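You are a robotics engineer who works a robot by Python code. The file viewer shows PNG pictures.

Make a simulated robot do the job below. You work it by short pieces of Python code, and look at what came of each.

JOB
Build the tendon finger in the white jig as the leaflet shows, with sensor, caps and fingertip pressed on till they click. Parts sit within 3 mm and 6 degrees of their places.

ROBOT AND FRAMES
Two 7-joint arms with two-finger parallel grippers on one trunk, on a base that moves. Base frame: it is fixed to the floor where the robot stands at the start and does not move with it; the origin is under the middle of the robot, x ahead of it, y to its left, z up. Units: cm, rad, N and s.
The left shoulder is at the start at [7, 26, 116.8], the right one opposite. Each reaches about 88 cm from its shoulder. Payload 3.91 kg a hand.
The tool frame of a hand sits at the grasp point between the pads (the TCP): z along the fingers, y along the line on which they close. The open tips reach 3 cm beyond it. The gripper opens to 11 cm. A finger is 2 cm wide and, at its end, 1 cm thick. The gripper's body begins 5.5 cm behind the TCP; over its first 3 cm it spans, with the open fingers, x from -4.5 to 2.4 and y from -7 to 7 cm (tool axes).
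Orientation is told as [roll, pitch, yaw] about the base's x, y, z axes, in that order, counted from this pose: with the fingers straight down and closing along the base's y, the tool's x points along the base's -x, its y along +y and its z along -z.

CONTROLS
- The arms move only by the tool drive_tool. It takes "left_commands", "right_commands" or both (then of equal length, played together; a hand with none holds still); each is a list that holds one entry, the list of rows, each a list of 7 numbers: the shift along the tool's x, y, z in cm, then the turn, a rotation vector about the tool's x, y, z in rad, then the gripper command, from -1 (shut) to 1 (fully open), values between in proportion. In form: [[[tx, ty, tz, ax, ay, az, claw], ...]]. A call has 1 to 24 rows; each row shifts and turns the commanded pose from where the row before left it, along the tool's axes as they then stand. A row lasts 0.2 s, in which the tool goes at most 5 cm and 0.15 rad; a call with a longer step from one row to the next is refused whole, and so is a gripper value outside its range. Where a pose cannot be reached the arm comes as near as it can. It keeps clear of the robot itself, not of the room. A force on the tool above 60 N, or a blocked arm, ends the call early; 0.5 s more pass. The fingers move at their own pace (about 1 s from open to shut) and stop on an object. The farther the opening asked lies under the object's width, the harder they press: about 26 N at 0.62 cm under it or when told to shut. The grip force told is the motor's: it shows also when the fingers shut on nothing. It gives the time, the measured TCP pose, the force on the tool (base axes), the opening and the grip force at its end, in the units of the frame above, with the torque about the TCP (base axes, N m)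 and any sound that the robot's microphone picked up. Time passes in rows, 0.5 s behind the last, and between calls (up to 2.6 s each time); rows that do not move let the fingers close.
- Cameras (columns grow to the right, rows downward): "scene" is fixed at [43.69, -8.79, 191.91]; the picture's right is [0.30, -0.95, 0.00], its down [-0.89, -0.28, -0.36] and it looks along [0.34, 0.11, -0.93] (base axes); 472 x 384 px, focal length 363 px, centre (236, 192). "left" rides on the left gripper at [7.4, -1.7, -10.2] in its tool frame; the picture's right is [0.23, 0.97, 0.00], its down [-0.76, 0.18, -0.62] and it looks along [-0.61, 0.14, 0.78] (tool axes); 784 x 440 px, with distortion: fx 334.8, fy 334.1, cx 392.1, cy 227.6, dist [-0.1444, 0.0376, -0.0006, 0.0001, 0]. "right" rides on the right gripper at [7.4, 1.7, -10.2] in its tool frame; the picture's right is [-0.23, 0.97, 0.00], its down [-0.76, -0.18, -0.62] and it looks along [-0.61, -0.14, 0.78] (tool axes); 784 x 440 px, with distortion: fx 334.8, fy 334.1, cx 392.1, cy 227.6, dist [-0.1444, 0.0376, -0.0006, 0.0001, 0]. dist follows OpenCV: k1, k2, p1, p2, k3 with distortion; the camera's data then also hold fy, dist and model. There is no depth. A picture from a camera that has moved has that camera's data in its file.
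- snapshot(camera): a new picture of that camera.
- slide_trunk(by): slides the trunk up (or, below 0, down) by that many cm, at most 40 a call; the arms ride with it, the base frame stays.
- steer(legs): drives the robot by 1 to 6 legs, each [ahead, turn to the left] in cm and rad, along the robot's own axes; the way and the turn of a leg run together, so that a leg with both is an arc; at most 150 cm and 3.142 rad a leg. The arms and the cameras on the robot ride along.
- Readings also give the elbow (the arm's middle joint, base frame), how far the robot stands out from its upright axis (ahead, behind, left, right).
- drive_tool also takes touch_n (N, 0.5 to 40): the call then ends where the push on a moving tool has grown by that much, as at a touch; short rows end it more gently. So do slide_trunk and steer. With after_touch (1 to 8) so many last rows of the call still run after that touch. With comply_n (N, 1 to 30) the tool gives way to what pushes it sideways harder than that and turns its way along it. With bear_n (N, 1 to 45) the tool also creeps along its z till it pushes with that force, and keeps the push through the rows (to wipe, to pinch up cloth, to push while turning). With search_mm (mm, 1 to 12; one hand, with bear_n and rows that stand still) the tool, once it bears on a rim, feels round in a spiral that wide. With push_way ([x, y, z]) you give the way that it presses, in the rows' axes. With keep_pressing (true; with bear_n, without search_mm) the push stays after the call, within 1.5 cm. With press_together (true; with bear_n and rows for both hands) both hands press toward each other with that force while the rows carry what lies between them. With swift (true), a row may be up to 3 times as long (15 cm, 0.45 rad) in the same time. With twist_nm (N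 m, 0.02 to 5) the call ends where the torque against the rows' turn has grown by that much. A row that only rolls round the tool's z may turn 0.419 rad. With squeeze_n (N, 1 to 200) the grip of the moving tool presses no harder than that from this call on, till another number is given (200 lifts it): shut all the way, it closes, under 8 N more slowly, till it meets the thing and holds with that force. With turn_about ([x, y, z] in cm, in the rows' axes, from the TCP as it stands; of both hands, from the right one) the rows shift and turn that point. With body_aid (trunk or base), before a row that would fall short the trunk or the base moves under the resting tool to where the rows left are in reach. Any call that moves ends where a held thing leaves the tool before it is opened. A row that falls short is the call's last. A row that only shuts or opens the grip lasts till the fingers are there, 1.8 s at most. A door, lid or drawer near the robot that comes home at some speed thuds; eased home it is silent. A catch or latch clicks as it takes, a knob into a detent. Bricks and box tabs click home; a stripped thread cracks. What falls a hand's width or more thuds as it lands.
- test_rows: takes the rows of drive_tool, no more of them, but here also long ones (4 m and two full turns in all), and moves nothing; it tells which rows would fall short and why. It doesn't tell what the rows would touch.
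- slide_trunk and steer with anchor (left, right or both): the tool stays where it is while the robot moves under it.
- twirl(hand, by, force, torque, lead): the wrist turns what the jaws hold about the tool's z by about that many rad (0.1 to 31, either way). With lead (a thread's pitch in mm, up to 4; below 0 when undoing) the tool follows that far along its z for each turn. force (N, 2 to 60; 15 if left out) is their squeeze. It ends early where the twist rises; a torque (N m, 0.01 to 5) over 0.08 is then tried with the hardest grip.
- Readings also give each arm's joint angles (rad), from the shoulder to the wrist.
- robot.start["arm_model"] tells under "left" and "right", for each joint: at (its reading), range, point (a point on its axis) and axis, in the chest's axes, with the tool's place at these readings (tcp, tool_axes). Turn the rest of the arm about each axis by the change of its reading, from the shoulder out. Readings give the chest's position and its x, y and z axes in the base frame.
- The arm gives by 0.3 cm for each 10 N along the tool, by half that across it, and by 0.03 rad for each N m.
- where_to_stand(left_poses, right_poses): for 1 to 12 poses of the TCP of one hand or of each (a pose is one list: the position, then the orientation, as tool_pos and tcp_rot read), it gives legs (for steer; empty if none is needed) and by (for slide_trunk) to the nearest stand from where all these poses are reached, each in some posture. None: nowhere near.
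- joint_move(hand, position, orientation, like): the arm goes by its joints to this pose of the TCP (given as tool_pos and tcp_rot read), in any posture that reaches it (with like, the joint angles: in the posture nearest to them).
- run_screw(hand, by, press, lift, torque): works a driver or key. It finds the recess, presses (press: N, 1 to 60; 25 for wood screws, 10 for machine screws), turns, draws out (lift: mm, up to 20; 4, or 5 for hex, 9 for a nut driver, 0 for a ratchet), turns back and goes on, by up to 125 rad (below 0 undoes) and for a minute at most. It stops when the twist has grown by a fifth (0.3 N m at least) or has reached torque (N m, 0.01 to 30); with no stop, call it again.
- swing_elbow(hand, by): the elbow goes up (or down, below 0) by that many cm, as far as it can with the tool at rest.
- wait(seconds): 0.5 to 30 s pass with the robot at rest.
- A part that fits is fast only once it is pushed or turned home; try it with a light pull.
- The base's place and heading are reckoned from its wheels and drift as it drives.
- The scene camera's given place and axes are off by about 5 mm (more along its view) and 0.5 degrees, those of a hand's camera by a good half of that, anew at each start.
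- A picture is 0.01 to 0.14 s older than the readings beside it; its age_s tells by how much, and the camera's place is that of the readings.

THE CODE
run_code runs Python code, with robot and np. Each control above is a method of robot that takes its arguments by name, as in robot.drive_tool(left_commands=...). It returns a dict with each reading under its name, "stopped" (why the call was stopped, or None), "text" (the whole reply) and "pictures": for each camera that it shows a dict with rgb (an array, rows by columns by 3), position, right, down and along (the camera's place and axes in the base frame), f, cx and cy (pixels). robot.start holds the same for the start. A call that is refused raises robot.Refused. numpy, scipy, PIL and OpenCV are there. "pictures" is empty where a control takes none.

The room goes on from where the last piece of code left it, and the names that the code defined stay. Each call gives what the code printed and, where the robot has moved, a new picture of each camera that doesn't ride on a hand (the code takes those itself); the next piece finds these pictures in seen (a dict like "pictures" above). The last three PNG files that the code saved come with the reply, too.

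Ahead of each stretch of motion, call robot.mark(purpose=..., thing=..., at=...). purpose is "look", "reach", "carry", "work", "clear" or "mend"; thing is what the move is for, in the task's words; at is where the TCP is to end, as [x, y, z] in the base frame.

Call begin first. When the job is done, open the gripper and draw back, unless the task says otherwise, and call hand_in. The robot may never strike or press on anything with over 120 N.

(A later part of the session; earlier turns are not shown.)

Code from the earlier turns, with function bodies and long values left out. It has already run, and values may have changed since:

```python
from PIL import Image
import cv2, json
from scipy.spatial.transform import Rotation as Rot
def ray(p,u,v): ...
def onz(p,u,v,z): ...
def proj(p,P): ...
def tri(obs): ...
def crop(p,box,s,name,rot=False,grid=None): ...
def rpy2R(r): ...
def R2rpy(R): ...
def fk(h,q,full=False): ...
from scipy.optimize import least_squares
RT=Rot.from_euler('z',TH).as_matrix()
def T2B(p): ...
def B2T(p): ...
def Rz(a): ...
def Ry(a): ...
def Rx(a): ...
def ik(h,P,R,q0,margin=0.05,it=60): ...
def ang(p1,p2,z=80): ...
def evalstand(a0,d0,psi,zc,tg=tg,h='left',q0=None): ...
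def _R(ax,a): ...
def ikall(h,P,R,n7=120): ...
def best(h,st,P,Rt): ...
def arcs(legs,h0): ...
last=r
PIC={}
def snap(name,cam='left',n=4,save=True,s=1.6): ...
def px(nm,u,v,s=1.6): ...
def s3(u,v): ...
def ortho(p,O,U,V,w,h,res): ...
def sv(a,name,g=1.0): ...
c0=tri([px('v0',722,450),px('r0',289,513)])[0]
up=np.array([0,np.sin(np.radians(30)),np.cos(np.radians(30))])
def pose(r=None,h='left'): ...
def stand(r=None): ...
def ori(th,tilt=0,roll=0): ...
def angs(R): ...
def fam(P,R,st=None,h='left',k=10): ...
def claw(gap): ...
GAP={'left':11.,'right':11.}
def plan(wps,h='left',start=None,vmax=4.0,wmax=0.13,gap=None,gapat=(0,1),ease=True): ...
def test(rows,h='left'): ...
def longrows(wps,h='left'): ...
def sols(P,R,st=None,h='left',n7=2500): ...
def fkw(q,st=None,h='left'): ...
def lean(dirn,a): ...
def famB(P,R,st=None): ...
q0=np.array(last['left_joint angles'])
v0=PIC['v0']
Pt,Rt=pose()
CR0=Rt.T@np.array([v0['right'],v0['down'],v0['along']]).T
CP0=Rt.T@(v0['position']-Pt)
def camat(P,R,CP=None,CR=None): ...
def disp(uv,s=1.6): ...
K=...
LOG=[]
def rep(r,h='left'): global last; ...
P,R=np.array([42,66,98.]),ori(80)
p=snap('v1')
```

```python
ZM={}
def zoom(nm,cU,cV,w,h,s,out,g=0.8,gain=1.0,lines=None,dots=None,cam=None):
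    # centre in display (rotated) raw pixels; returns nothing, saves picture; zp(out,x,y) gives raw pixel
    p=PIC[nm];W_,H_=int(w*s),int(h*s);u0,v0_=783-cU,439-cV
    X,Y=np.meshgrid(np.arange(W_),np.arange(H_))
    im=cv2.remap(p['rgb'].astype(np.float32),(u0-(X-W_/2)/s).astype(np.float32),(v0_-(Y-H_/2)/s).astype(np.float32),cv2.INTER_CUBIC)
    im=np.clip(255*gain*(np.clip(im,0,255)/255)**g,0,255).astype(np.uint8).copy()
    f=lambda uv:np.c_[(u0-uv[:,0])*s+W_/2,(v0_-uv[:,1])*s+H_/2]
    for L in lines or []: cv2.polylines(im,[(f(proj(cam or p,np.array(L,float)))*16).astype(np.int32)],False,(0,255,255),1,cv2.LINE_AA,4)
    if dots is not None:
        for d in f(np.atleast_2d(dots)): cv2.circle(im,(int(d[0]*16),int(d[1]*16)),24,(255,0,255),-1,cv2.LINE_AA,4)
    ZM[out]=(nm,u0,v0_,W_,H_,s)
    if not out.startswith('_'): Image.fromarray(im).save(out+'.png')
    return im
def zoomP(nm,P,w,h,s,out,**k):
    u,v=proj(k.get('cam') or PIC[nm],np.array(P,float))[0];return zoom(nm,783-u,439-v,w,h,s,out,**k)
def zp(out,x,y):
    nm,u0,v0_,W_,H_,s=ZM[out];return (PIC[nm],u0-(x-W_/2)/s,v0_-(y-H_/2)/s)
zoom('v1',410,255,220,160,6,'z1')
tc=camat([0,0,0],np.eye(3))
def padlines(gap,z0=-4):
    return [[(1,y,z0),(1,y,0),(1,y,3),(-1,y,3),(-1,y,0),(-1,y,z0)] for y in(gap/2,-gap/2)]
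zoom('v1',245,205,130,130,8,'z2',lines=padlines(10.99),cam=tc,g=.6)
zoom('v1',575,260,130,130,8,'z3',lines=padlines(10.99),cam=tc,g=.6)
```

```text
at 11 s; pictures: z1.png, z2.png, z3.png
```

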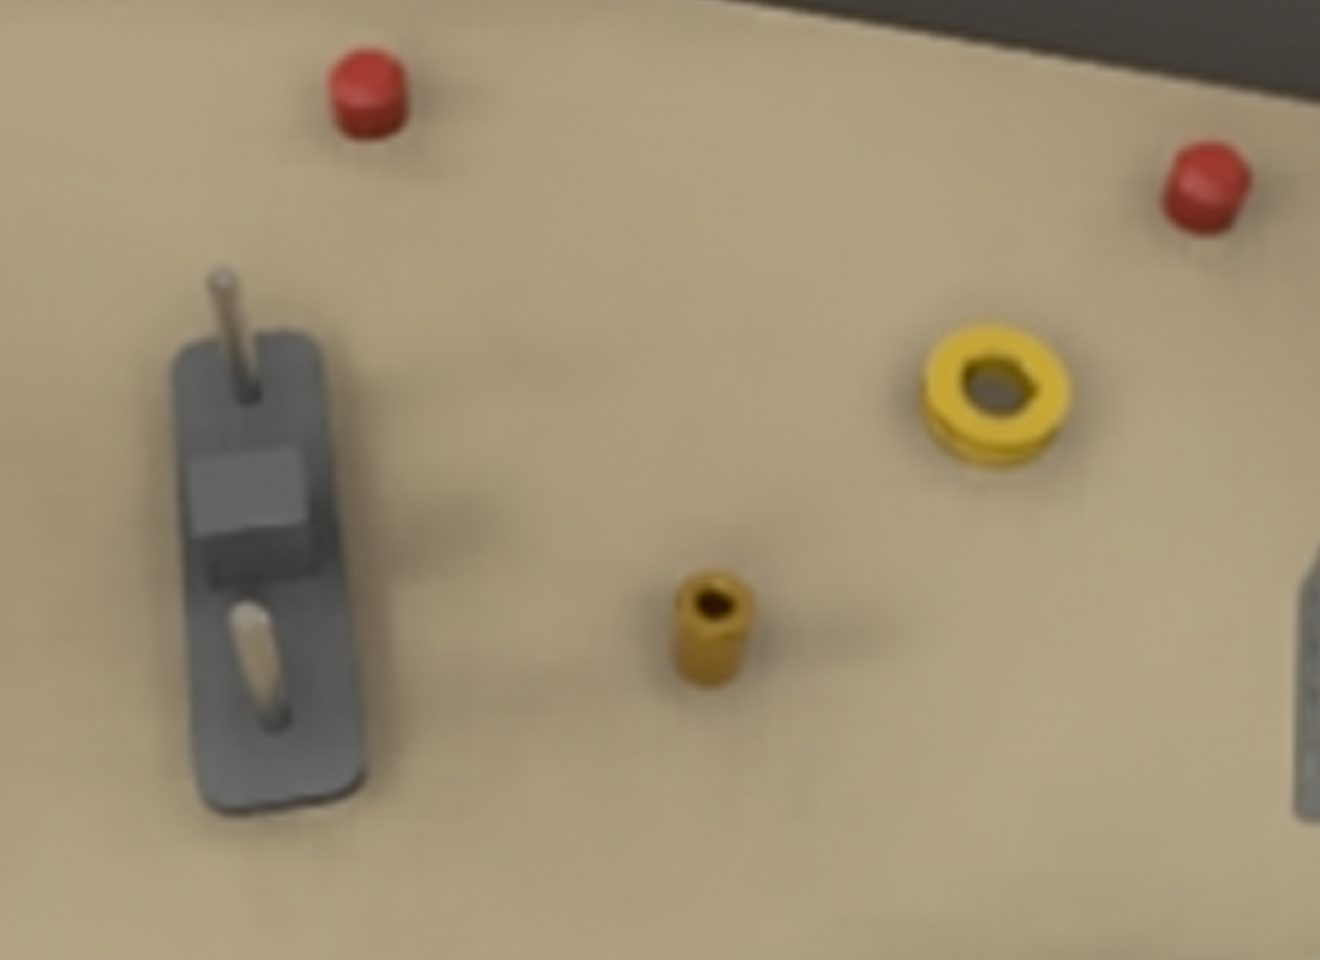

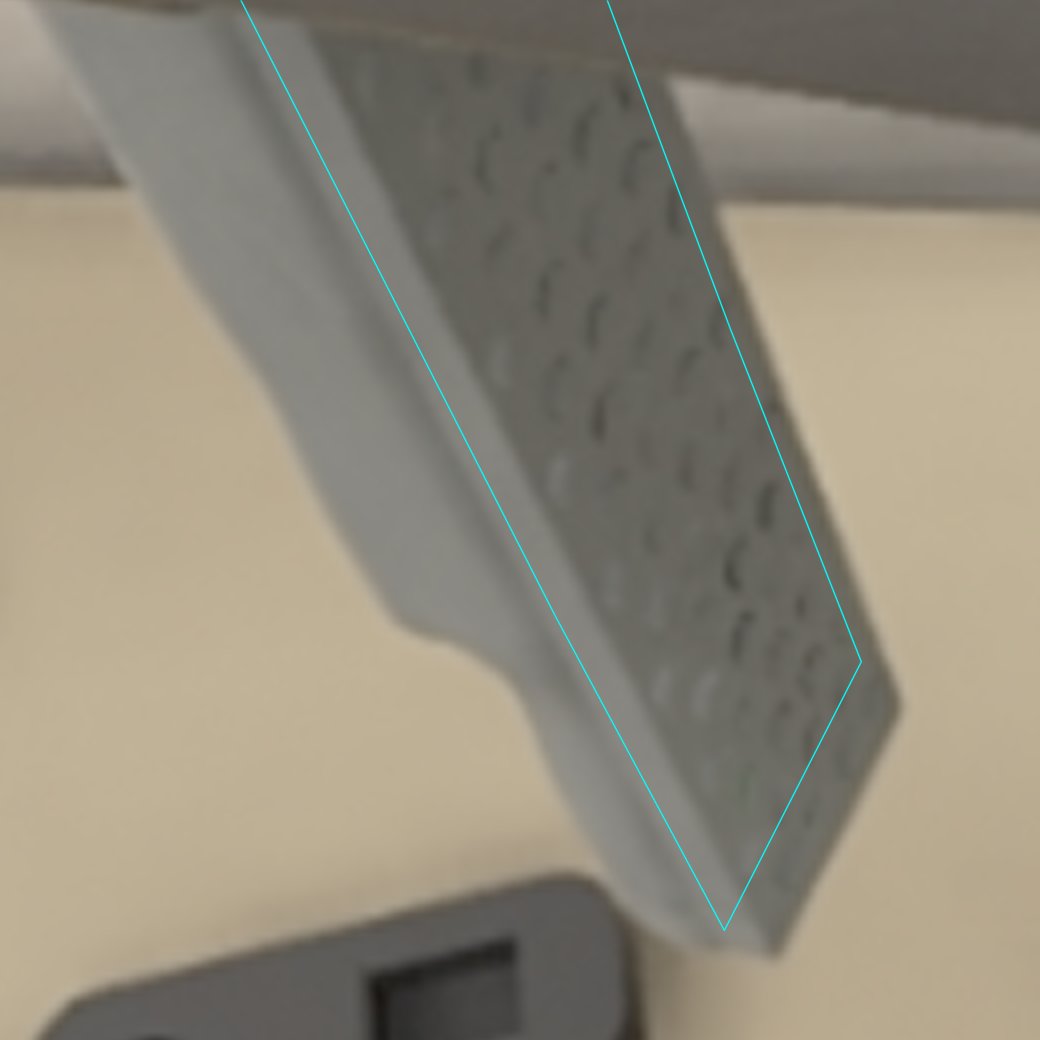

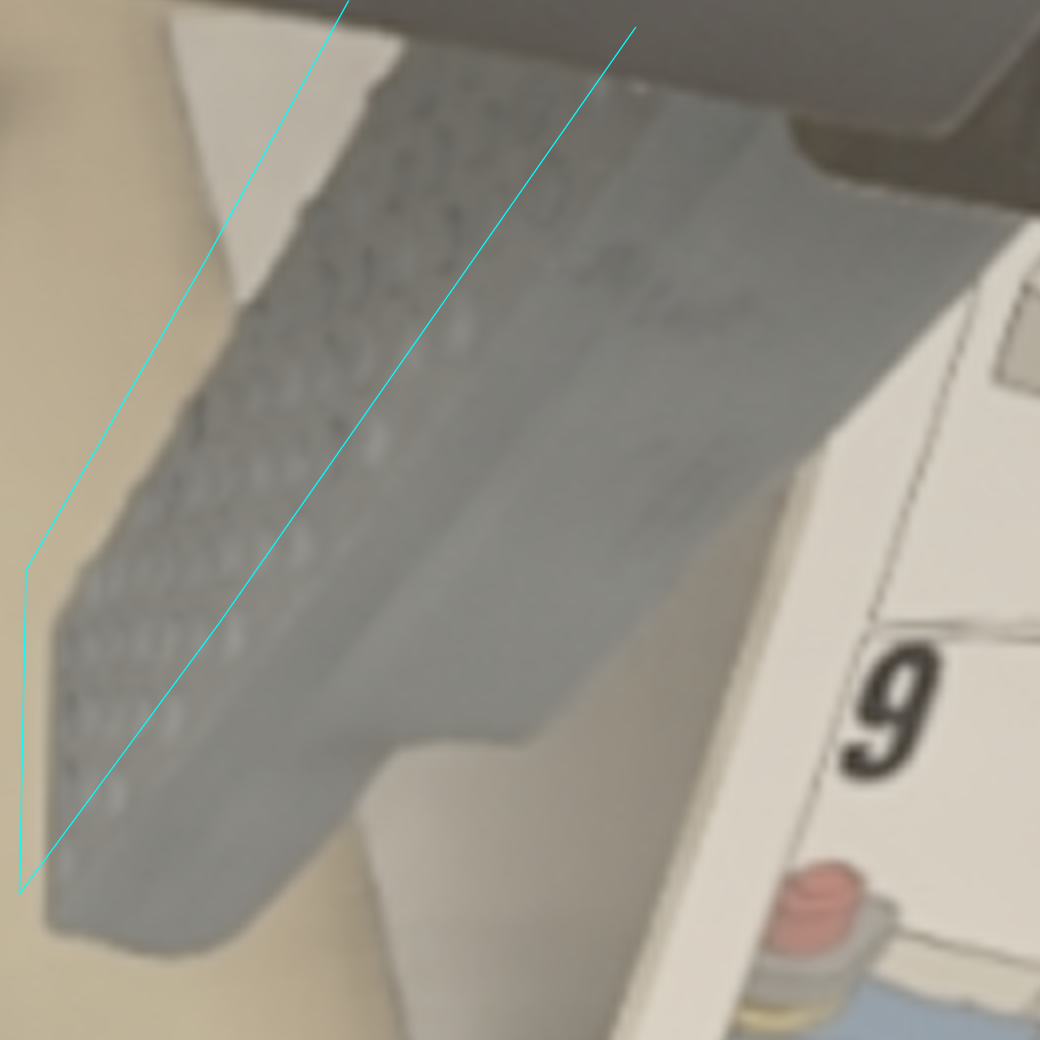

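```python
FO=[((1,1),10.99,zp('z2',778,961)[1:]),((-1,1),10.99,zp('z2',905,707)[1:]),((1,-1),10.99,zp('z3',45,934)[1:]),((-1,-1),10.99,zp('z3',52,620)[1:])]
def fres(x):
    c=camat([0,0,0],np.eye(3),x[:3],Rot.from_rotvec(x[3:6]).as_matrix()@CR0)
    return np.r_[np.concatenate([(proj(c,np.array([sx*x[6],sy*g/2,3.]))[0]-uv)/0.4 for (sx,sy),g,uv in FO]),x[3:6]/0.004]
f=least_squares(fres,[7.4,-1.7,-10.2,0,0,0,1]);print(f.x,f.fun)
CP=f.x[:3];CR=Rot.from_rotvec(f.x[3:6]).as_matrix()@CR0
def recam(nm,P=None,R=None):
    p=PIC[nm]
    if 'raw' not in p: p['raw']={k:p[k].copy() for k in('position','right','down','along')}
    if P is None:
        P1,R1=pose(p['last']);w=p['raw'];R2=np.array([w['right'],w['down'],w['along']]).T@CR0.T
        R=Rot.from_matrix([R1,R2]).mean().as_matrix();P2=w['position']-R@np.array([7.4,-1.7,-10.2])
        P3=fkw(np.array(p['last']['left_joint angles']),stand(p['last']))[0];P=(P1+P2+P3)/3;p['P0'],p['R0']=P,R;p['P123']=np.array([P1,P2,P3])
    p['P'],p['R']=P,R;p.update(camat(P,R,CP,CR))
for nm in('v0','v1'): recam(nm);print(PIC[nm]['P123'])
print('leaf pts',tri([px('v0',294,641),px('v1',1244,279)]),tri([px('v0',252,682),px('v1',1181,272)]),tri([px('v0',160,687),px('v1',1164,183)]))
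for z in(80,80.5,81):
    print(z,'leafcorner',onz(*px('v1',916,594),z),onz(*px('v0',722,450),z),'pins',onz(*zp('z1',250,393),z+.4),onz(*zp('z1',275,717),z+.4),'bush',onz(*zp('z1',708,655),z))
```

```text
[  7.348  -1.462 -10.524   0.002   0.     -0.004   0.963] [ 0.263 -0.867 -0.15   0.426 -0.154  0.822  0.076 -0.419  0.392  0.011 -1.068]
[[ 81.295  62.216 115.3  ]
 [ 81.397  62.319 115.224]
 [ 81.225  62.147 115.462]]
[[42.038 66.061 97.94 ]
 [42.206 66.197 97.88 ]
 [42.142 66.084 98.083]]
leaf pts (array([66.863, 73.822, 95.208]), [0.005, 0.005]) (array([64.149, 73.841, 95.285]), [0.079, 0.079]) (array([62.028, 75.537, 98.216]), [0.082, 0.082])
80 leafcorner [57.054 65.199 80.   ] [98.987 64.958 80.   ] pins [36.277 76.967 80.4  ] [37.505 71.152 80.4  ] bush [44.026 72.775 80.   ]
80.5 leafcorner [56.796 65.084 80.5  ] [98.729 64.88  80.5  ] pins [36.385 76.64  80.9  ] [37.591 70.929 80.9  ] bush [43.997 72.527 80.5  ]
81 leafcorner [56.538 64.968 81.   ] [98.471 64.801 81.   ] pins [36.494 76.313 81.4  ] [37.677 70.706 81.4  ] bush [43.967 72.278 81.   ]
at 11 s; pictures: none, as the robot has not moved
```

```python
CMD={'left':(np.array([42,66,98.]),ori(80))}
def go(wps,gap=None,h='left',start=None,purpose=None,thing=None,check=True,vmax=4.0,wmax=0.13,gapat=(0,1),ease=True,**kw):
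    rows,path=plan(wps,h=h,start=start or CMD[h],vmax=vmax,wmax=wmax,gap=gap,gapat=gapat,ease=ease)
    if check and len(rows)<=24:
        t=robot.test_rows(**{h+'_commands':[rows]})
        if 'every row' not in t['text']: print('NOT MOVED',t['text']);raise RuntimeError('reach')
    if purpose: robot.mark(purpose=purpose,thing=thing,at=T2B(wps[-1][0]).round(1).tolist())
    for i in range(0,len(rows),24):
        r=rep(robot.drive_tool(**{h+'_commands':[rows[i:i+24]]},**kw),h)
        if r['stopped']: break
    if gap is not None: GAP[h]=gap
    CMD[h]=pose(r,h) if r['stopped'] else (np.array(wps[-1][0],float),wps[-1][1])
    return r
r=go([((37.5,73,91),ori(99)),((36.9,74.05,87.3),ori(101.9))],gap=4.2,purpose='reach',thing='grey link with two pins')
p=snap('v2');recam('v2');print(p['P123'])
zoomP('v2',(36.9,74.05,81),200,200,6,'z1',g=.7)
```

```text
t 13.0 stop: None | P [36.81 74.28 87.21] fk [36.87 74.41 87.42] ang [101.59   0.06   0.29] F [-0.3 -0.7 -0.5] M [-0.01  0.02  0.02] gap 4.15 grip 0.0 
   q [1.52, 2.094, -2.168, 1.689, -0.932, -0.049, 2.473] stand [ 61.16   8.73  25.38 129.02] {"left joints allow a turn about the tool's z of": [5.76, -0.698]}
[[36.808 74.28  87.21 ]
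 [36.922 74.4   87.29 ]
 [36.872 74.41  87.42 ]]
at 13 s; pictures: scene, v2.png, z1.png
```

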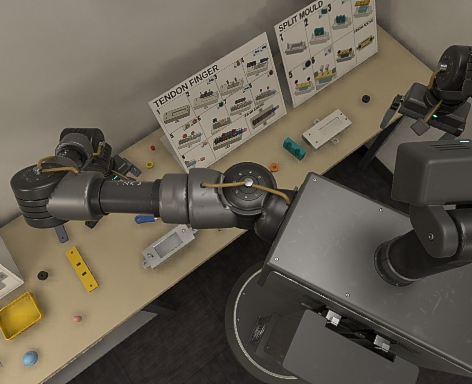

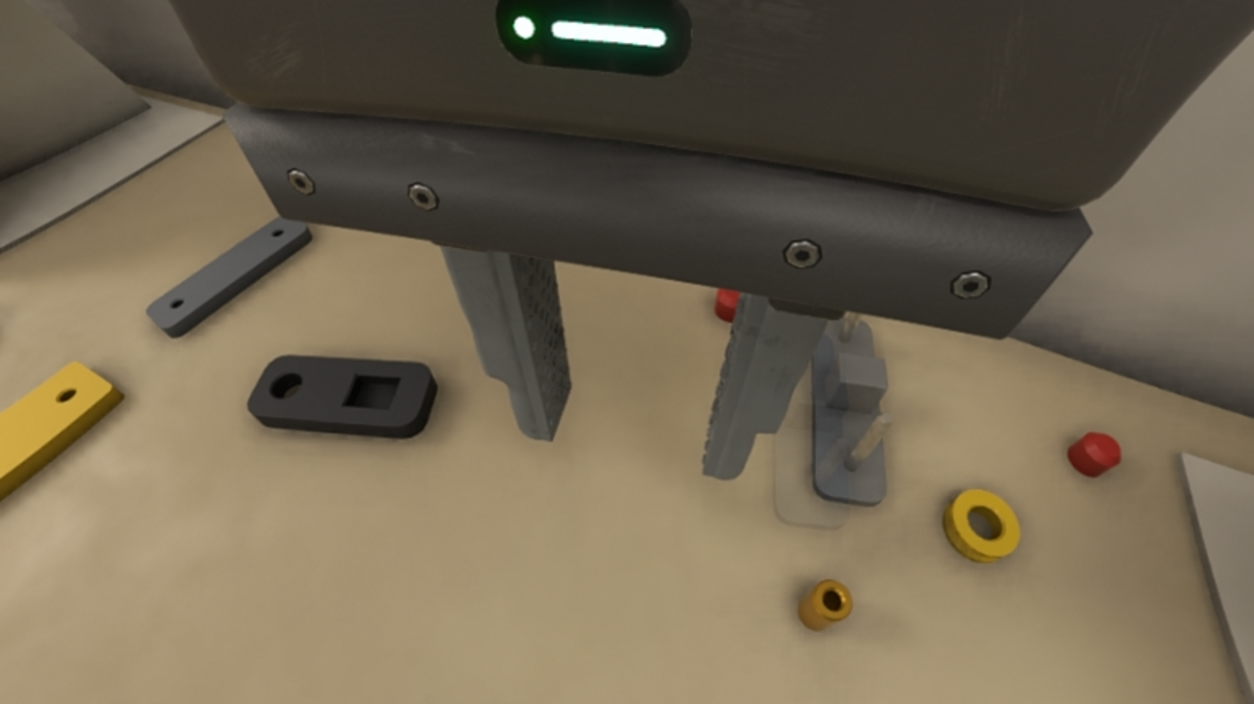

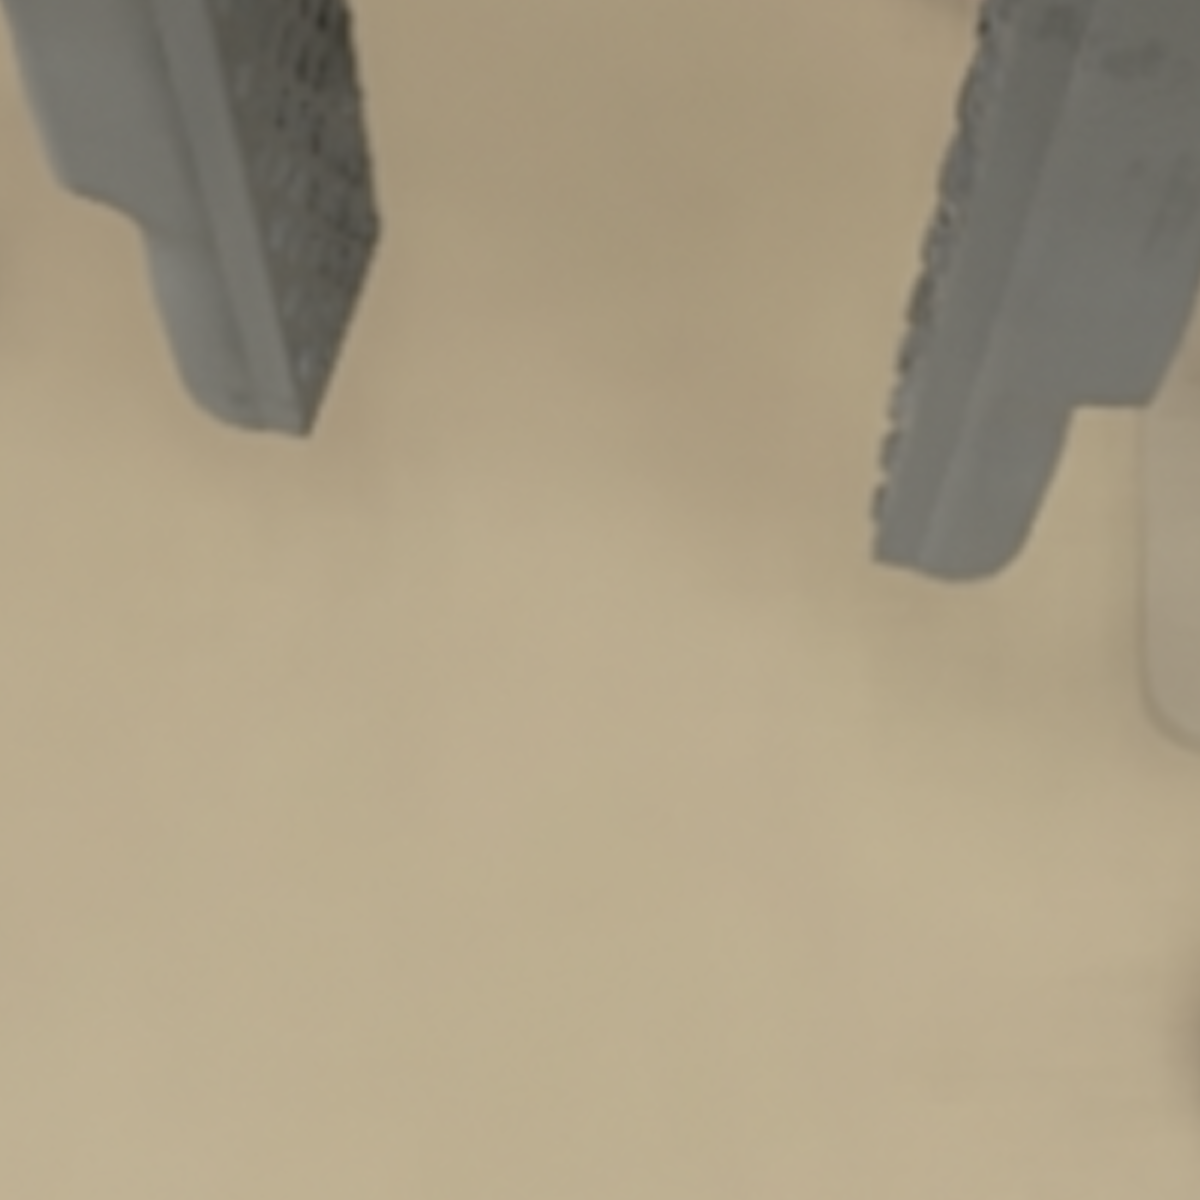

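```python
print(LOG[-1]['text'])
p=snap('v3');recam('v3');print(p['P123'])
print(np.abs(PIC['v3']['rgb']-PIC['v2']['rgb']).mean())
zoom('v3',540,290,220,220,5,'z2',g=.7)
print('cover hole',tri([px('v1',196,418),px('v3',176,303)]),'ybar hole',tri([px('v1',148,502),px('v3',66,396)]),'yel',tri([px('v1',746,384),px('v3',986,523)]),'bush',tri([px('v1',670,441),px('v3',833,599)]),'black',tri([px('v1',316,441),px('v3',286,385)]))
```

```text
time: 13.0
left_tool_pos: [72.96, 39.36, 87.21]
left_tcp_rot: [0.005, -0.001, 1.157]
left_force: [-0.7, -0.4, -0.5]
left_torque: [0.0, 0.02, 0.02]
left_finger_gap: 4.15
left_gripper_force: 0.0
left_joint angles: [1.52, 2.094, -2.168, 1.689, -0.932, -0.049, 2.473]
left_elbow: [55.58, 32.64, 127.87]
right_tool_pos: [93.29, -33.22, 124.39]
right_tcp_rot: [0.001, 0.0, -0.171]
right_force: [-0.8, 0.3, 0.5]
right_torque: [0.02, 0.02, 0.02]
right_finger_gap: 10.98
right_gripper_force: 0.0
right_joint angles: [2.332, 0.002, -1.717, 1.88, -1.164, 0.675, -2.749]
right_elbow: [85.26, -56.7, 154.49]
left joints allow a turn about the tool's z of: [5.76, -0.698]
trunk travel left (down, up): [-79.8, 14.2]
robot x, y, heading: [54.95, -28.19, -0.173]
stands out: [43.8, 28.4, 75.6, 32.3]
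chest position: [54.96, -28.21, 129.02]
chest axes: [[0.9852, -0.1712, 0.0001], [0.1712, 0.9852, -0.0003], [0.0, 0.0003, 1.0]]
[[36.808 74.28  87.21 ]
 [36.922 74.4   87.29 ]
 [36.872 74.41  87.42 ]]
3.2864059117965367
cover hole (array([13.604, 72.671, 80.738]), [0.083, 0.083]) ybar hole (array([13.597, 66.9  , 80.67 ]), [0.041, 0.041]) yel (array([48.91 , 78.009, 80.119]), [0.048, 0.048]) bush (array([44.006, 73.091, 81.156]), [0.01, 0.01]) black (array([22.86 , 71.778, 80.882]), [0.091, 0.091])
at 13 s; pictures: v3.png, z2.png
```

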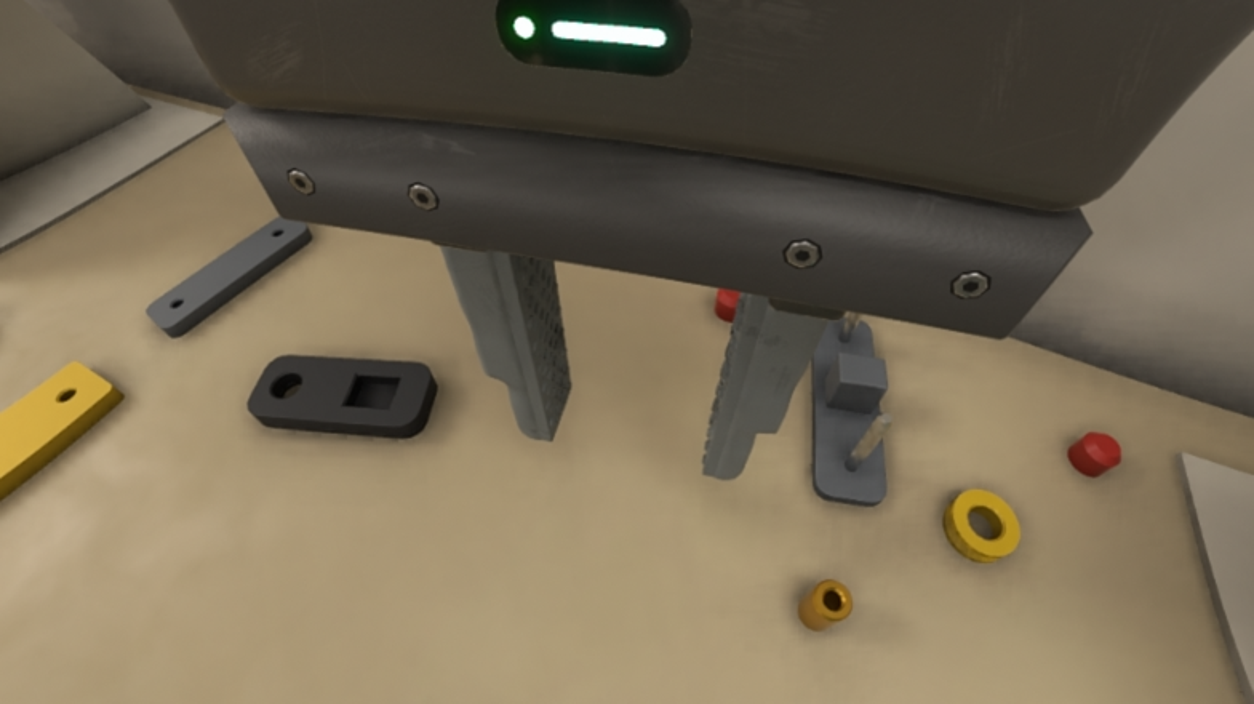

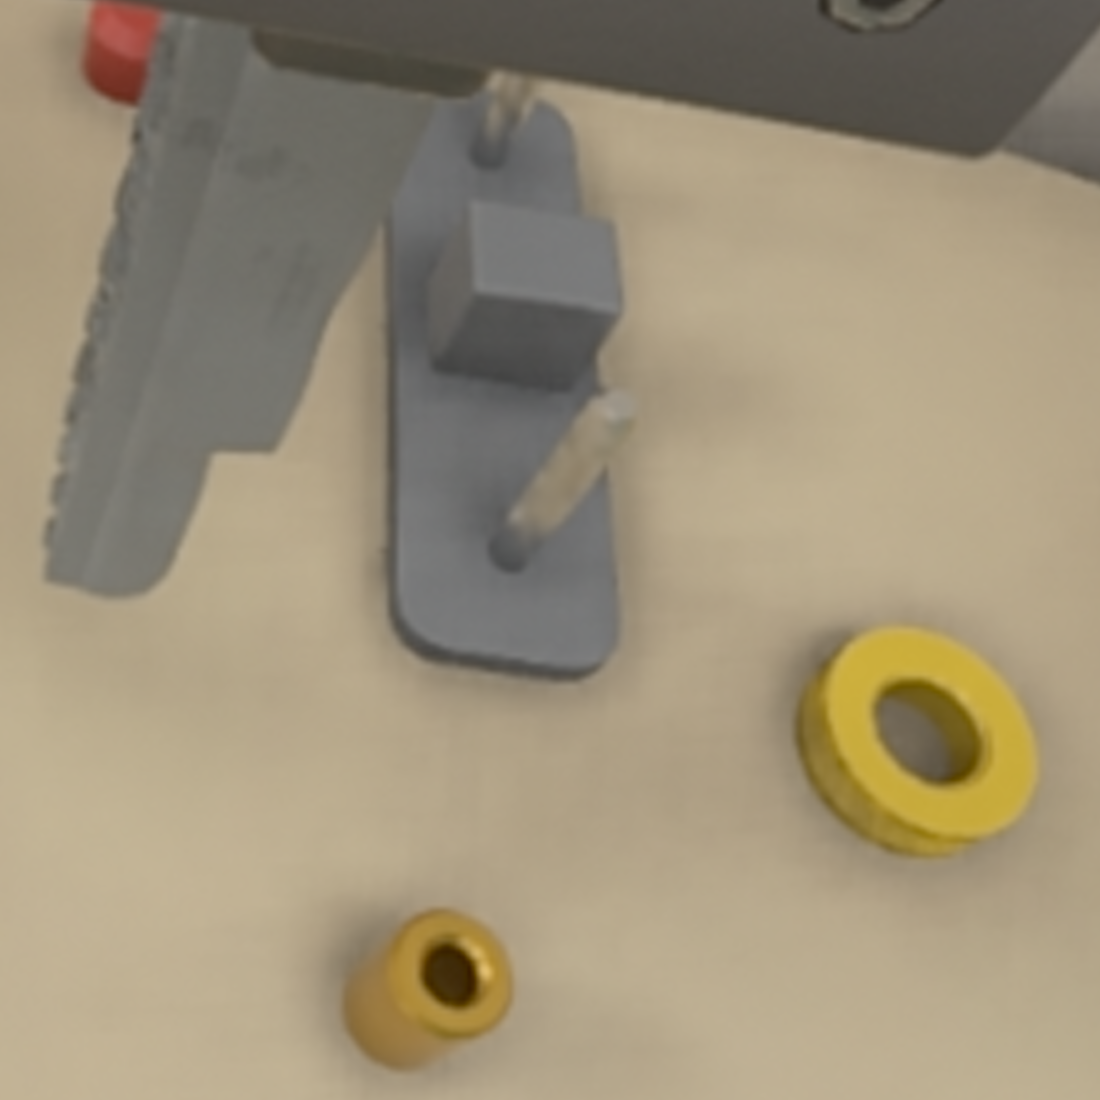

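```python
from scipy.ndimage import map_coordinates
def snap(name,cam='left',n=4,save=True,s=1.6):
    rs=[robot.snapshot(camera=cam) for i in range(n+2)][2:]
    ims=[x['pictures'][cam]['rgb'].astype(float) for x in rs]
    p=dict(rs[-1]['pictures'][cam]);p['rgb']=np.mean(ims,0)
    mv=(np.abs(cv2.blur(ims[0]/ims[0].mean()-ims[-1]/ims[-1].mean(),(3,3))).max(2)>0.15).sum()
    if mv>5: print('picture not still',mv)
    p['last']={k:v for k,v in last.items() if k!='pictures'}
    for k in('position','right','down','along'): p[k]=B2T(p[k])
    PIC[name]=p
    if cam=='left': recam(name);p['cmd']=CMD['left']
    if save: crop(p,(0,0,p['rgb'].shape[1],p['rgb'].shape[0]),s,name+'.png',rot=cam!='scene')
    return p
def gmask(p):
    if 'mask' in p: return p['mask']
    m=np.zeros((440,784),np.uint8);g=p['last']['left_finger_gap']/2;c=camat([0,0,0],np.eye(3),CP,CR)
    body=np.array([(165,0),(225,100),(222,118),(284,222),(560,263),(1005,340),(1092,232),(1110,190),(1254,30),(1254,0)])
    cv2.fillPoly(m,[np.round(np.array([783,439])-((body+.5)/1.6-.5)).astype(np.int32)],1)
    for s in(1,-1):
        for pts in([(x,s*(g+t),z) for x in(1,-1) for t,z in((0,3),(.75,3),(1,2.6),(1,0),(0,0))],[(x,s*(g+t),z) for x in(1,-1) for t,z in((0,.6),(1.55,.6),(1.7,-5),(0,-5))]):
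            cv2.fillConvexPoly(m,cv2.convexHull(np.round(proj(c,np.array(pts,float))).astype(np.int32)),1)
    m=cv2.dilate(m,np.ones((5,5),np.uint8));m[:3]=1;m[-3:]=1;m[:,:3]=1;m[:,-3:]=1;p['mask']=m;return m
def circ(r,cx=0,cy=0,n=40):
    t=np.linspace(0,2*np.pi,n,endpoint=False);return np.c_[cx+r*np.cos(t),cy+r*np.sin(t)],np.c_[np.cos(t),np.sin(t)]
def rrect(L,W_,r,cx=0,cy=0,nl=20,nw=8,nc=3):
    P=[];N=[];a,b=L/2-r,W_/2-r;u=lambda n:(np.arange(n)+.5)/n
    for k,(p0,p1,n_) in enumerate((((a,-b),(a,b),nw),((a,b),(-a,b),nl),((-a,b),(-a,-b),nw),((-a,-b),(a,-b),nl))):
        nn=np.array([np.cos(k*np.pi/2),np.sin(k*np.pi/2)])
        for t in (u(n_) if nc else .1+.8*u(n_)): P.append(np.array(p0)*(1-t)+np.array(p1)*t+r*nn);N.append(nn)
        for t in (u(nc) if nc else []): n2=np.array([np.cos((k+t)*np.pi/2),np.sin((k+t)*np.pi/2)]);P.append(p1+r*n2);N.append(n2)
    return np.array(P)+[cx,cy],np.array(N)
def seg(p0,p1,n=8):
    t=((np.arange(n)+.5)/n)[:,None];p0,p1=np.array(p0,float),np.array(p1,float);d=(p1-p0)/np.linalg.norm(p1-p0)
    return p0*(1-t)+p1*t,np.tile([d[1],-d[0]],(n,1))
def FR(x,y,z,phi=0): return (np.array([x,y,z],float),_R('z',np.radians(phi)))
def edge(F,PN,z,c,mode='all',keep=None):
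    # returns points, tangents, visibility. mode: all / front (side faces the camera) / back
    P,N=PN;o,R=F;X=np.c_[P,np.full(len(P),z)]@R.T+o;T=np.c_[-N[:,1],N[:,0],0*N[:,0]]@R.T
    v=c['position']-X;d=np.einsum('ij,ij->i',np.c_[N,0*N[:,0]]@R.T,v)/np.linalg.norm(v,axis=1)
    vis={'all':d<9,'front':d>0.03,'back':d<0,'wide':(d<0)|(d>0.25)}[mode]
    if keep is not None: vis=vis&keep(P,N)
    return X,T,vis
def sil(F,cx,cy,r,z0,z1,c,n=8,r1=None):
    o,R=F;v=R.T@(c['position']-o)-[cx,cy,0];D=np.hypot(*v[:2]);a=np.arctan2(v[1],v[0]);b=np.arccos(min(r/D,1));X=[]
    rr=np.linspace(r,r if r1 is None else r1,n)
    for s in(1,-1): X.append(np.c_[cx+rr*np.cos(a+s*b),cy+rr*np.sin(a+s*b),np.linspace(z0,z1,n)])
    return np.vstack(X)@R.T+o,np.tile(R[:,2],(2*n,1)),np.full(2*n,D>r)
def line3(F,p0,p1,n=6):
    o,R=F;t=((np.arange(n)+.5)/n)[:,None];p0,p1=np.array(p0,float),np.array(p1,float)
    return (p0*(1-t)+p1*t)@R.T+o,np.tile(R@(p1-p0)/np.linalg.norm(p1-p0),(n,1)),np.ones(n,bool)
def vcam(nm,x):
    p=PIC[nm];d=np.array([x.get('%s_%d'%(nm,i),0.) for i in range(6)]);cr=np.array([x.get('cr%d'%i,0.) for i in range(3)])
    return camat(p['P']+d[:3],cv2.Rodrigues(np.radians(d[3:]))[0]@p['R'],CP,cv2.Rodrigues(np.radians(cr))[0]@CR)
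def findedge(img,uv,nrm,rad):
    ts=np.arange(-rad-1,rad+1.01,.25);tg=np.c_[-nrm[:,1],nrm[:,0]];pr=0
    for o in(-.8,0,.8):
        Q=uv[:,None]+o*tg[:,None]+ts[None,:,None]*nrm[:,None]
        pr=pr+cv2.remap(img,Q[...,0].astype(np.float32),Q[...,1].astype(np.float32),cv2.INTER_CUBIC)/3
    G=np.linalg.norm(pr[:,4:]-pr[:,:-4],axis=2);t=ts[2:-2]
    ismax=np.zeros_like(G,bool);ismax[:,1:-1]=(G[:,1:-1]>=G[:,2:])&(G[:,1:-1]>=G[:,:-2])
    sc=np.sqrt(G)*ismax*np.exp(-.5*(t/rad)**2);k=np.clip(sc.argmax(1),2,len(t)-3);i=np.arange(len(k))
    a,b,c=G[i,k-2],G[i,k],G[i,k+2];off=np.clip(.5*(a-c)/np.minimum(a-2*b+c,-1e-6),-1,1)*.5
    return t[k]+off,np.where(sc.max(1)>0,b,0)
def fit(model,x,free,views,rads=(4,3,2,1.5,1.5),gmin=4,camf=vcam,quiet=False,extra=None):
    x=dict(x);ks=list(free);x0=np.array([x.get(k,0.) for k in ks],float);sg=np.array([free[k] for k in ks]);v=x0.copy()
    def ev(v,nm):
        x.update(zip(ks,v));c=camf(nm,x);E=model(x,nm,c);return c,np.vstack([e_[0] for e_ in E]),np.vstack([e_[1] for e_ in E]),np.concatenate([e_[2] for e_ in E])
    for rad in rads:
        obs={}
        for nm in views:
            c,X,T,vis=ev(v,nm);uv=proj(c,X);t=proj(c,X+.01*T)-uv;t/=np.linalg.norm(t,axis=1)[:,None];nr=np.c_[t[:,1],-t[:,0]]
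            d,g=findedge(PIC[nm]['rgb'].astype(np.float32),uv,nr,rad);q=uv+d[:,None]*nr
            ok=vis&(g>gmin)&(gmask(PIC[nm])[np.clip(uv[:,1].round().astype(int),0,439),np.clip(uv[:,0].round().astype(int),0,783)]==0)
            obs[nm]=(ok,q[ok],nr[ok],np.minimum(g[ok]/15,1)**.5)
        def res(v,raw=False):
            o=[]
            for nm in views:
                c,X,_,_=ev(v,nm);ok,q,nr,w=obs[nm];o.append(((proj(c,X[ok])-q)*nr).sum(1)*(1 if raw else w))
            o=np.concatenate(o)
            if raw: return o
            o=o/.5;o=np.sign(o)*np.sqrt(np.log1p(o*o))
            return np.r_[o,(v-x0)/sg,extra(x) if extra else []]
        f=least_squares(res,v,x_scale=sg,max_nfev=8);v=f.x
    o=res(v,True);x.update(zip(ks,v));sd=np.sqrt(np.diag(np.linalg.inv(f.jac.T@f.jac)))
    if not quiet: print('n',len(o),'med|r| %.2f'%np.median(np.abs(o)),' '.join('%s=%.3f(%.3f)'%(k,a,b) for k,a,b in zip(ks,v,sd)))
    return x
def show(model,x,nm,P,w,h,s,out,camf=vcam,**k):
    c=camf(nm,x);E=model(x,nm,c);X=np.vstack([e_[0][e_[2]] for e_ in E]);return zoomP(nm,P,w,h,s,out,cam=c,dots=proj(c,X),**k)
def m_lower(x,c,F,plate=True):
    h=x['lh'];E=[]
    if plate:
        o=rrect(x['lL'],x['lW'],x['lr']);E=[edge(F,o,h,c,'wide'),edge(F,o,0,c,'front')]
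    b=rrect(x['bL'],x['bW'],0,x['bo'],nl=5,nw=6,nc=0);E+=[edge(F,b,x['bh'],c),edge(F,b,h,c,'front')]
    for s in(1,-1):
        px_=s*x['ps']/2+x['po'];E+=[sil(F,px_,0,x['pr'],h+.3,x['ph']-.3,c),edge(F,circ(x['pr'],px_,n=12),h,c,'front'),edge(F,circ(x['pr']*.7,px_,n=12),x['ph'],c,'back')]
    return E
def m_ring(F,c,ro,ri,h): return [edge(F,circ(ro),h,c,'wide'),edge(F,circ(ri,n=24),h,c),edge(F,circ(ro),0,c,'front'),sil(F,0,0,ro,.1,h-.1,c,n=5)]
def m_black(x,c,F):
    o=rrect(x['kL'],x['kW'],x['kr'],x['ko']);h=x['kh']
    return [edge(F,o,h,c,'wide'),edge(F,o,0,c,'front'),edge(F,circ(x['khr'],n=24),h,c),edge(F,rrect(x['kpL'],x['kpW'],0,x['kpo'],nl=6,nw=6,nc=0),h,c)]
def m_cover(x,c,F):
    o=rrect(x['cL'],x['cW'],x['cr']);h=x['ch']
    return [edge(F,o,h,c,'wide'),edge(F,o,0,c,'front')]+[edge(F,circ(x['chr'],s*x['cs']/2+x['co'],n=12),h,c) for s in(1,-1)]
def mtab(x,nm,c):
    z=x['zt'];k='1' if nm=='v1' else '2'
    return m_lower(x,c,FR(x['lx'+k],x['ly'+k],z,x['lp'+k]))+m_ring(FR(x['b1x'],x['b1y'],z),c,x['bro'],x['bri'],x['buh'])+m_ring(FR(x['yx'],x['yy'],z),c,x['yro'],x['yri'],x['yh'])+m_black(x,c,FR(x['kx'],x['ky'],z,x['kp']))+m_cover(x,c,FR(x['cx'],x['cy'],z,x['cp']))
def two(a,b,z):
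    A_,B_=onz(*a,z),onz(*b,z);d=B_-A_;return A_,B_,(A_+B_)/2,np.degrees(np.arctan2(d[1],d[0])),np.linalg.norm(d)
z=79.9
print(two(zp('z2',510,552),zp('z2',489,153),z+.4));print(two(px('v1',196,418),px('v1',249,347),z+.5));print(two(px('v1',316,441),px('v1',377,426),z+.8));print(onz(*px('v1',746,384),z+.6),onz(*px('v1',670,441),z+1.6))
for a in((472,200),(612,222),(622,313),(474,290)): print(onz(*zp('z2',*a),z+2))
```

```text
(array([43.81, 78.27, 80.3 ]), array([42.429, 84.179, 80.3  ]), array([43.119, 81.225, 80.3  ]), np.float64(103.15645352797182), np.float64(6.068586555574086))
(array([13.332, 72.755, 80.4  ]), array([14.244, 78.707, 80.4  ]), array([13.788, 75.731, 80.4  ]), np.float64(81.28956786115458), np.float64(6.021063798192086))
(array([22.814, 71.779, 80.7  ]), array([26.371, 73.119, 80.7  ]), array([24.592, 72.449, 80.7  ]), np.float64(20.64742295129034), np.float64(3.8011772061775284))
[48.805 77.693 80.5  ] [43.978 72.9   81.5  ]
[42.13  81.812 81.9  ]
[43.826 82.22  81.9  ]
[44.131 80.9   81.9  ]
[42.409 80.482 81.9  ]
at 13 s; pictures: none, as the robot has not moved
```

```python
X=dict(zt=79.9,lx1=36.9,ly1=74.1,lp1=102,lx2=43.12,ly2=81.22,lp2=103.2,lh=.4,lL=9,lW=2.6,lr=.6,bL=1.35,bW=1.75,bo=0.1,bh=2.0,ps=6,po=0,pr=.25,ph=3.1,
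 b1x=43.98,b1y=72.9,bro=.5,bri=.28,buh=1.6,yx=48.8,yy=77.7,yro=1.1,yri=.55,yh=.6,kx=22.81,ky=71.78,kp=20.6,kL=7.4,kW=3,kr=.9,ko=2.3,kh=.8,khr=.55,kpL=1.9,kpW=1.5,kpo=3.8,
 cx=13.79,cy=75.73,cp=81.3,cL=8.6,cW=2.6,cr=.6,ch=.5,chr=.3,cs=6,co=0)
def vfree(nm,sp=.12,sr=.12): return {'%s_%d'%(nm,i):(sp if i<3 else sr) for i in range(6)}
free={k:(3 if k in('lp1','lp2','kp','cp') else .3) for k in X};free.update(vfree('v1'));free.update(vfree('v3'));free.update(cr0=.25,cr1=.25,cr2=.25)
import time;t0=time.time()
X=fit(mtab,X,free,['v1','v3']);print(time.time()-t0)
show(mtab,X,'v3',(44.5,78,81),190,220,5,'z1',g=.7);show(mtab,X,'v3',(20,73,81),210,160,6,'z2',g=.6);show(mtab,X,'v1',(42,74,81),170,120,7,'z3',g=.7);
```

```text
n 1101 med|r| 0.14 zt=79.899(0.151) lx1=36.696(0.079) ly1=74.195(0.087) lp1=102.294(0.258) lx2=43.207(0.093) ly2=81.187(0.112) lp2=103.350(0.265) lh=0.031(0.026) lL=8.871(0.054) lW=2.628(0.021) lr=0.695(0.047) bL=1.362(0.022) bW=1.804(0.019) bo=0.127(0.019) bh=1.881(0.030) ps=6.106(0.040) po=0.135(0.017) pr=0.247(0.006) ph=2.862(0.046) b1x=43.910(0.083) b1y=72.835(0.086) bro=0.590(0.006) bri=0.276(0.005) buh=1.673(0.028) yx=48.642(0.103) yy=77.654(0.107) yro=1.189(0.008) yri=0.607(0.009) yh=0.771(0.018) kx=22.701(0.118) ky=71.826(0.101) kp=21.379(0.263) kL=7.396(0.044) kW=2.990(0.019) kr=0.844(0.033) ko=2.294(0.019) kh=0.908(0.015) khr=0.614(0.009) kpL=1.880(0.022) kpW=1.448(0.026) kpo=3.817(0.026) cx=13.775(0.163) cy=75.724(0.132) cp=81.532(0.334) cL=8.576(0.054) cW=2.610(0.023) cr=0.646(0.052) ch=0.735(0.012) chr=0.254(0.010) cs=5.986(0.040) co=-0.033(0.018) v1_0=-0.004(0.083) v1_1=0.030(0.089) v1_2=0.021(0.093) v1_3=0.018(0.100) v1_4=0.030(0.093) v1_5=0.023(0.087) v3_0=0.079(0.071) v3_1=-0.028(0.071) v3_2=-0.021(0.086) v3_3=-0.040(0.096) v3_4=0.017(0.086)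 v3_5=-0.021(0.087) cr0=-0.202(0.125) cr1=0.108(0.150) cr2=0.027(0.210)
14.459197044372559
at 13 s; pictures: z1.png, z2.png, z3.png
```

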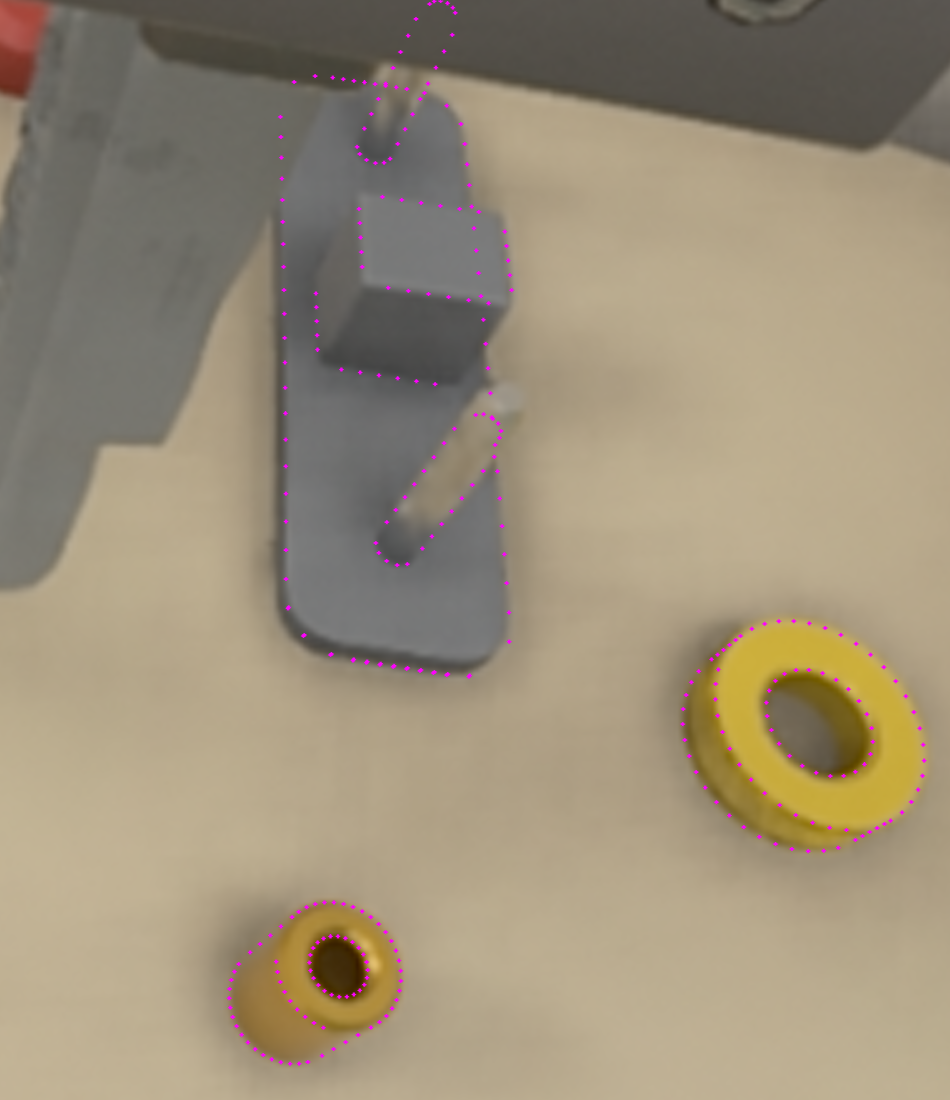

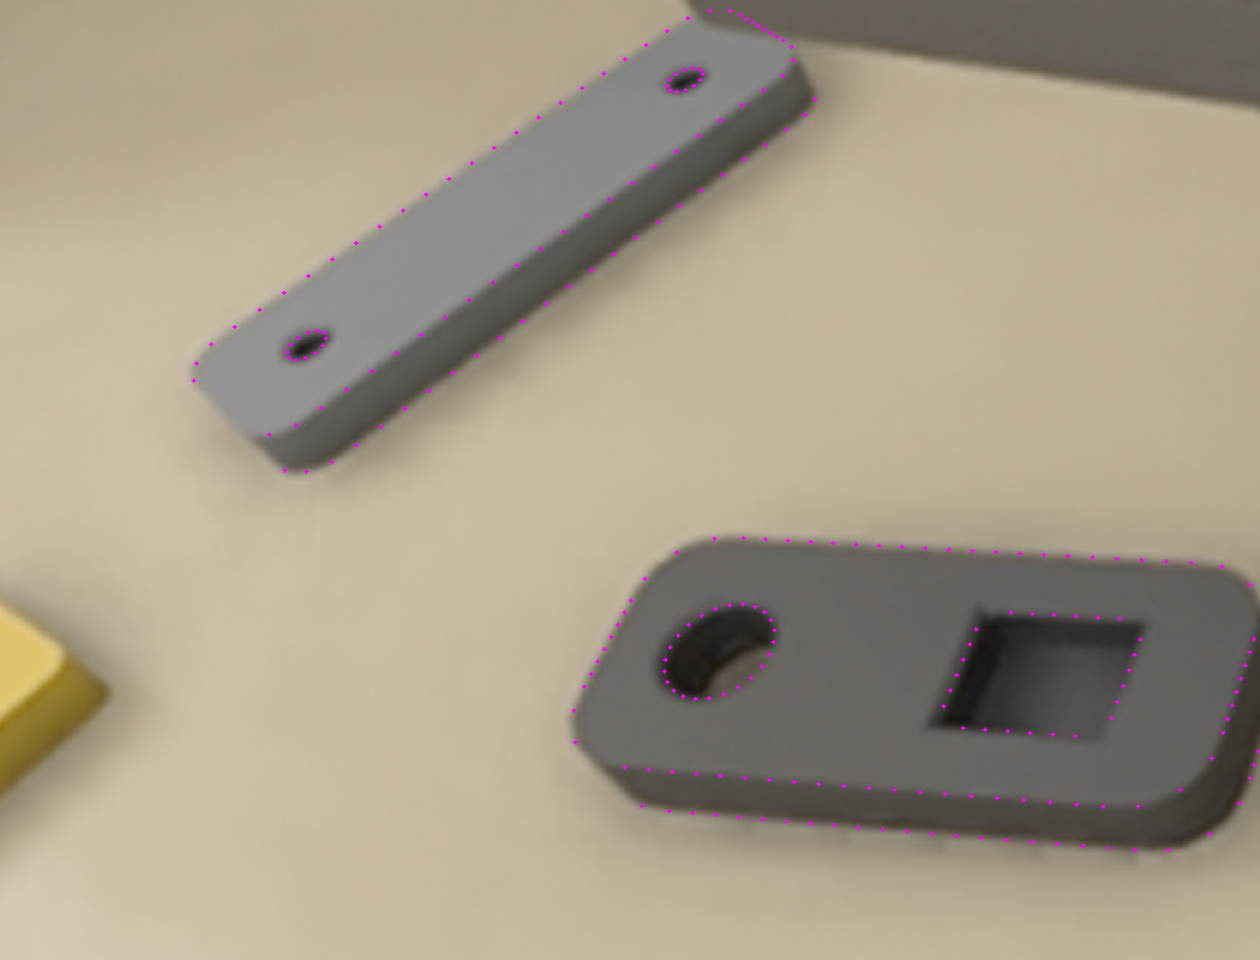

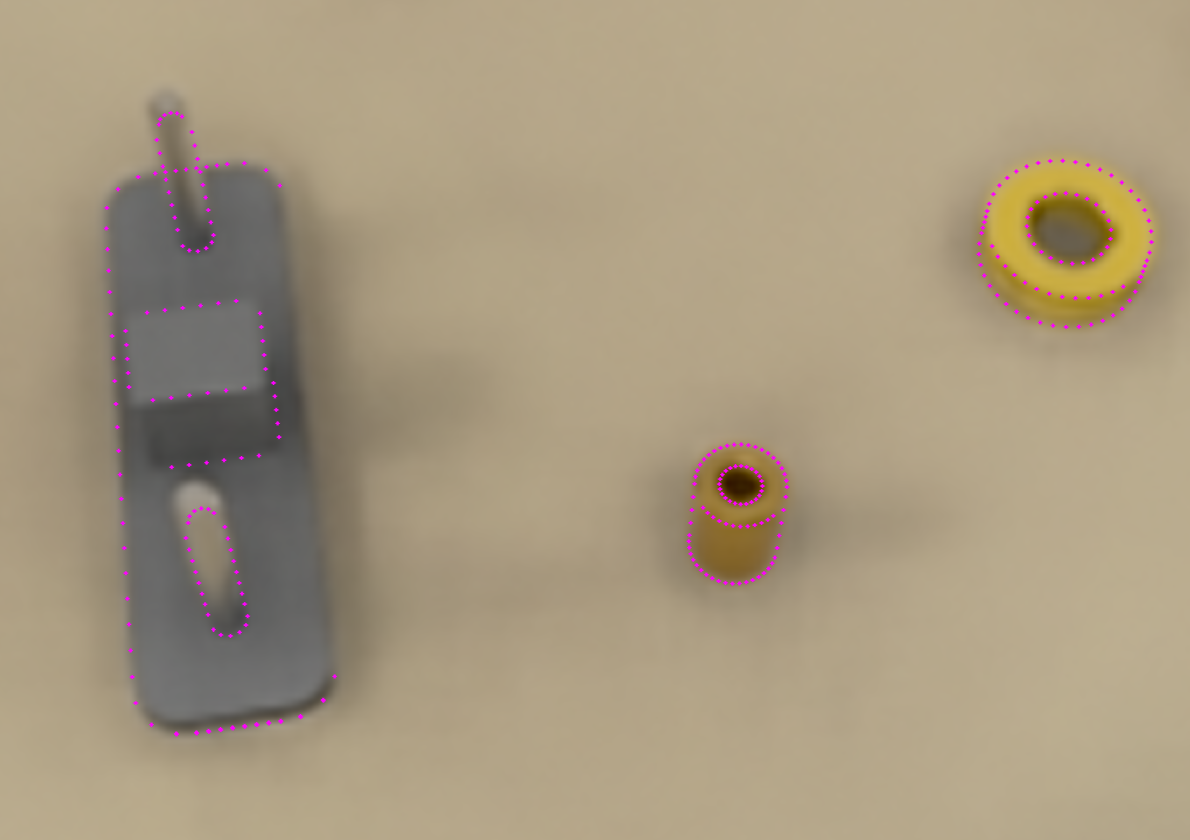

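```python
X.update(lh=.5,ph=3.55,bh=2.25,lL=8.6,bo=0,po=0,ps=6,lx1=36.8,ly1=74.05,lx2=43.1,ly2=80.95)
def ml(x,nm,c):
    k='1' if nm=='v1' else '2';return m_lower(x,c,FR(x['lx'+k],x['ly'+k],x['zt'],x['lp'+k]))
fr={k:.2 for k in 'lx1 ly1 lx2 ly2 lL lW lr bL bW bo bh ps po ph'.split()};fr.update(lp1=2,lp2=2)
X=fit(ml,X,fr,['v1','v3'],rads=(3,2,1.5));fr['lh']=.1
X=fit(ml,X,fr,['v1','v3'],rads=(1,1))
show(ml,X,'v3',(43,80,81),120,150,7,'z1',g=.7)
for a in(('v1',150,262),('v1',300,262),('v1',500,268),('v3',1050,349),('v3',1240,411)): print(onz(vcam(a[0],X),*px(*a)[1:],X['zt']))
for a in(('v3',1184,455),('v3',1240,650),('v1',916,594),('v1',578,309),('v1',801,334)): print(onz(vcam(a[0],X),*px(*a)[1:],X['zt']))
```

```text
n 266 med|r| 0.13 lx1=36.759(0.007) ly1=74.036(0.011) lx2=43.095(0.006) ly2=80.944(0.012) lL=8.500(0.024) lW=2.567(0.012) lr=0.633(0.034) bL=1.341(0.020) bW=1.764(0.015) bo=0.019(0.018) bh=2.294(0.019) ps=5.957(0.020) po=0.024(0.016) ph=3.854(0.026) lp1=102.289(0.136) lp2=103.390(0.138)
n 267 med|r| 0.11 lx1=36.753(0.007) ly1=74.057(0.014) lx2=43.103(0.007) ly2=80.974(0.017) lL=8.524(0.025) lW=2.586(0.014) lr=0.636(0.033) bL=1.341(0.020) bW=1.765(0.015) bo=0.024(0.018) bh=2.254(0.026) ps=5.974(0.021) po=0.029(0.015) ph=3.823(0.030) lp1=102.276(0.135) lp2=103.380(0.137) lh=0.447(0.021)
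[-1.716 87.849 79.899]
[13.473 88.077 79.899]
[30.743 87.874 79.899]
[51.745 87.89  79.899]
[59.949 87.877 79.899]
[57.071 84.326 79.899]
[57.043 76.972 79.899]
[56.961 65.21  79.899]
[37.297 83.933 79.899]
[53.047 82.477 79.899]
at 13 s; pictures: z1.png
```

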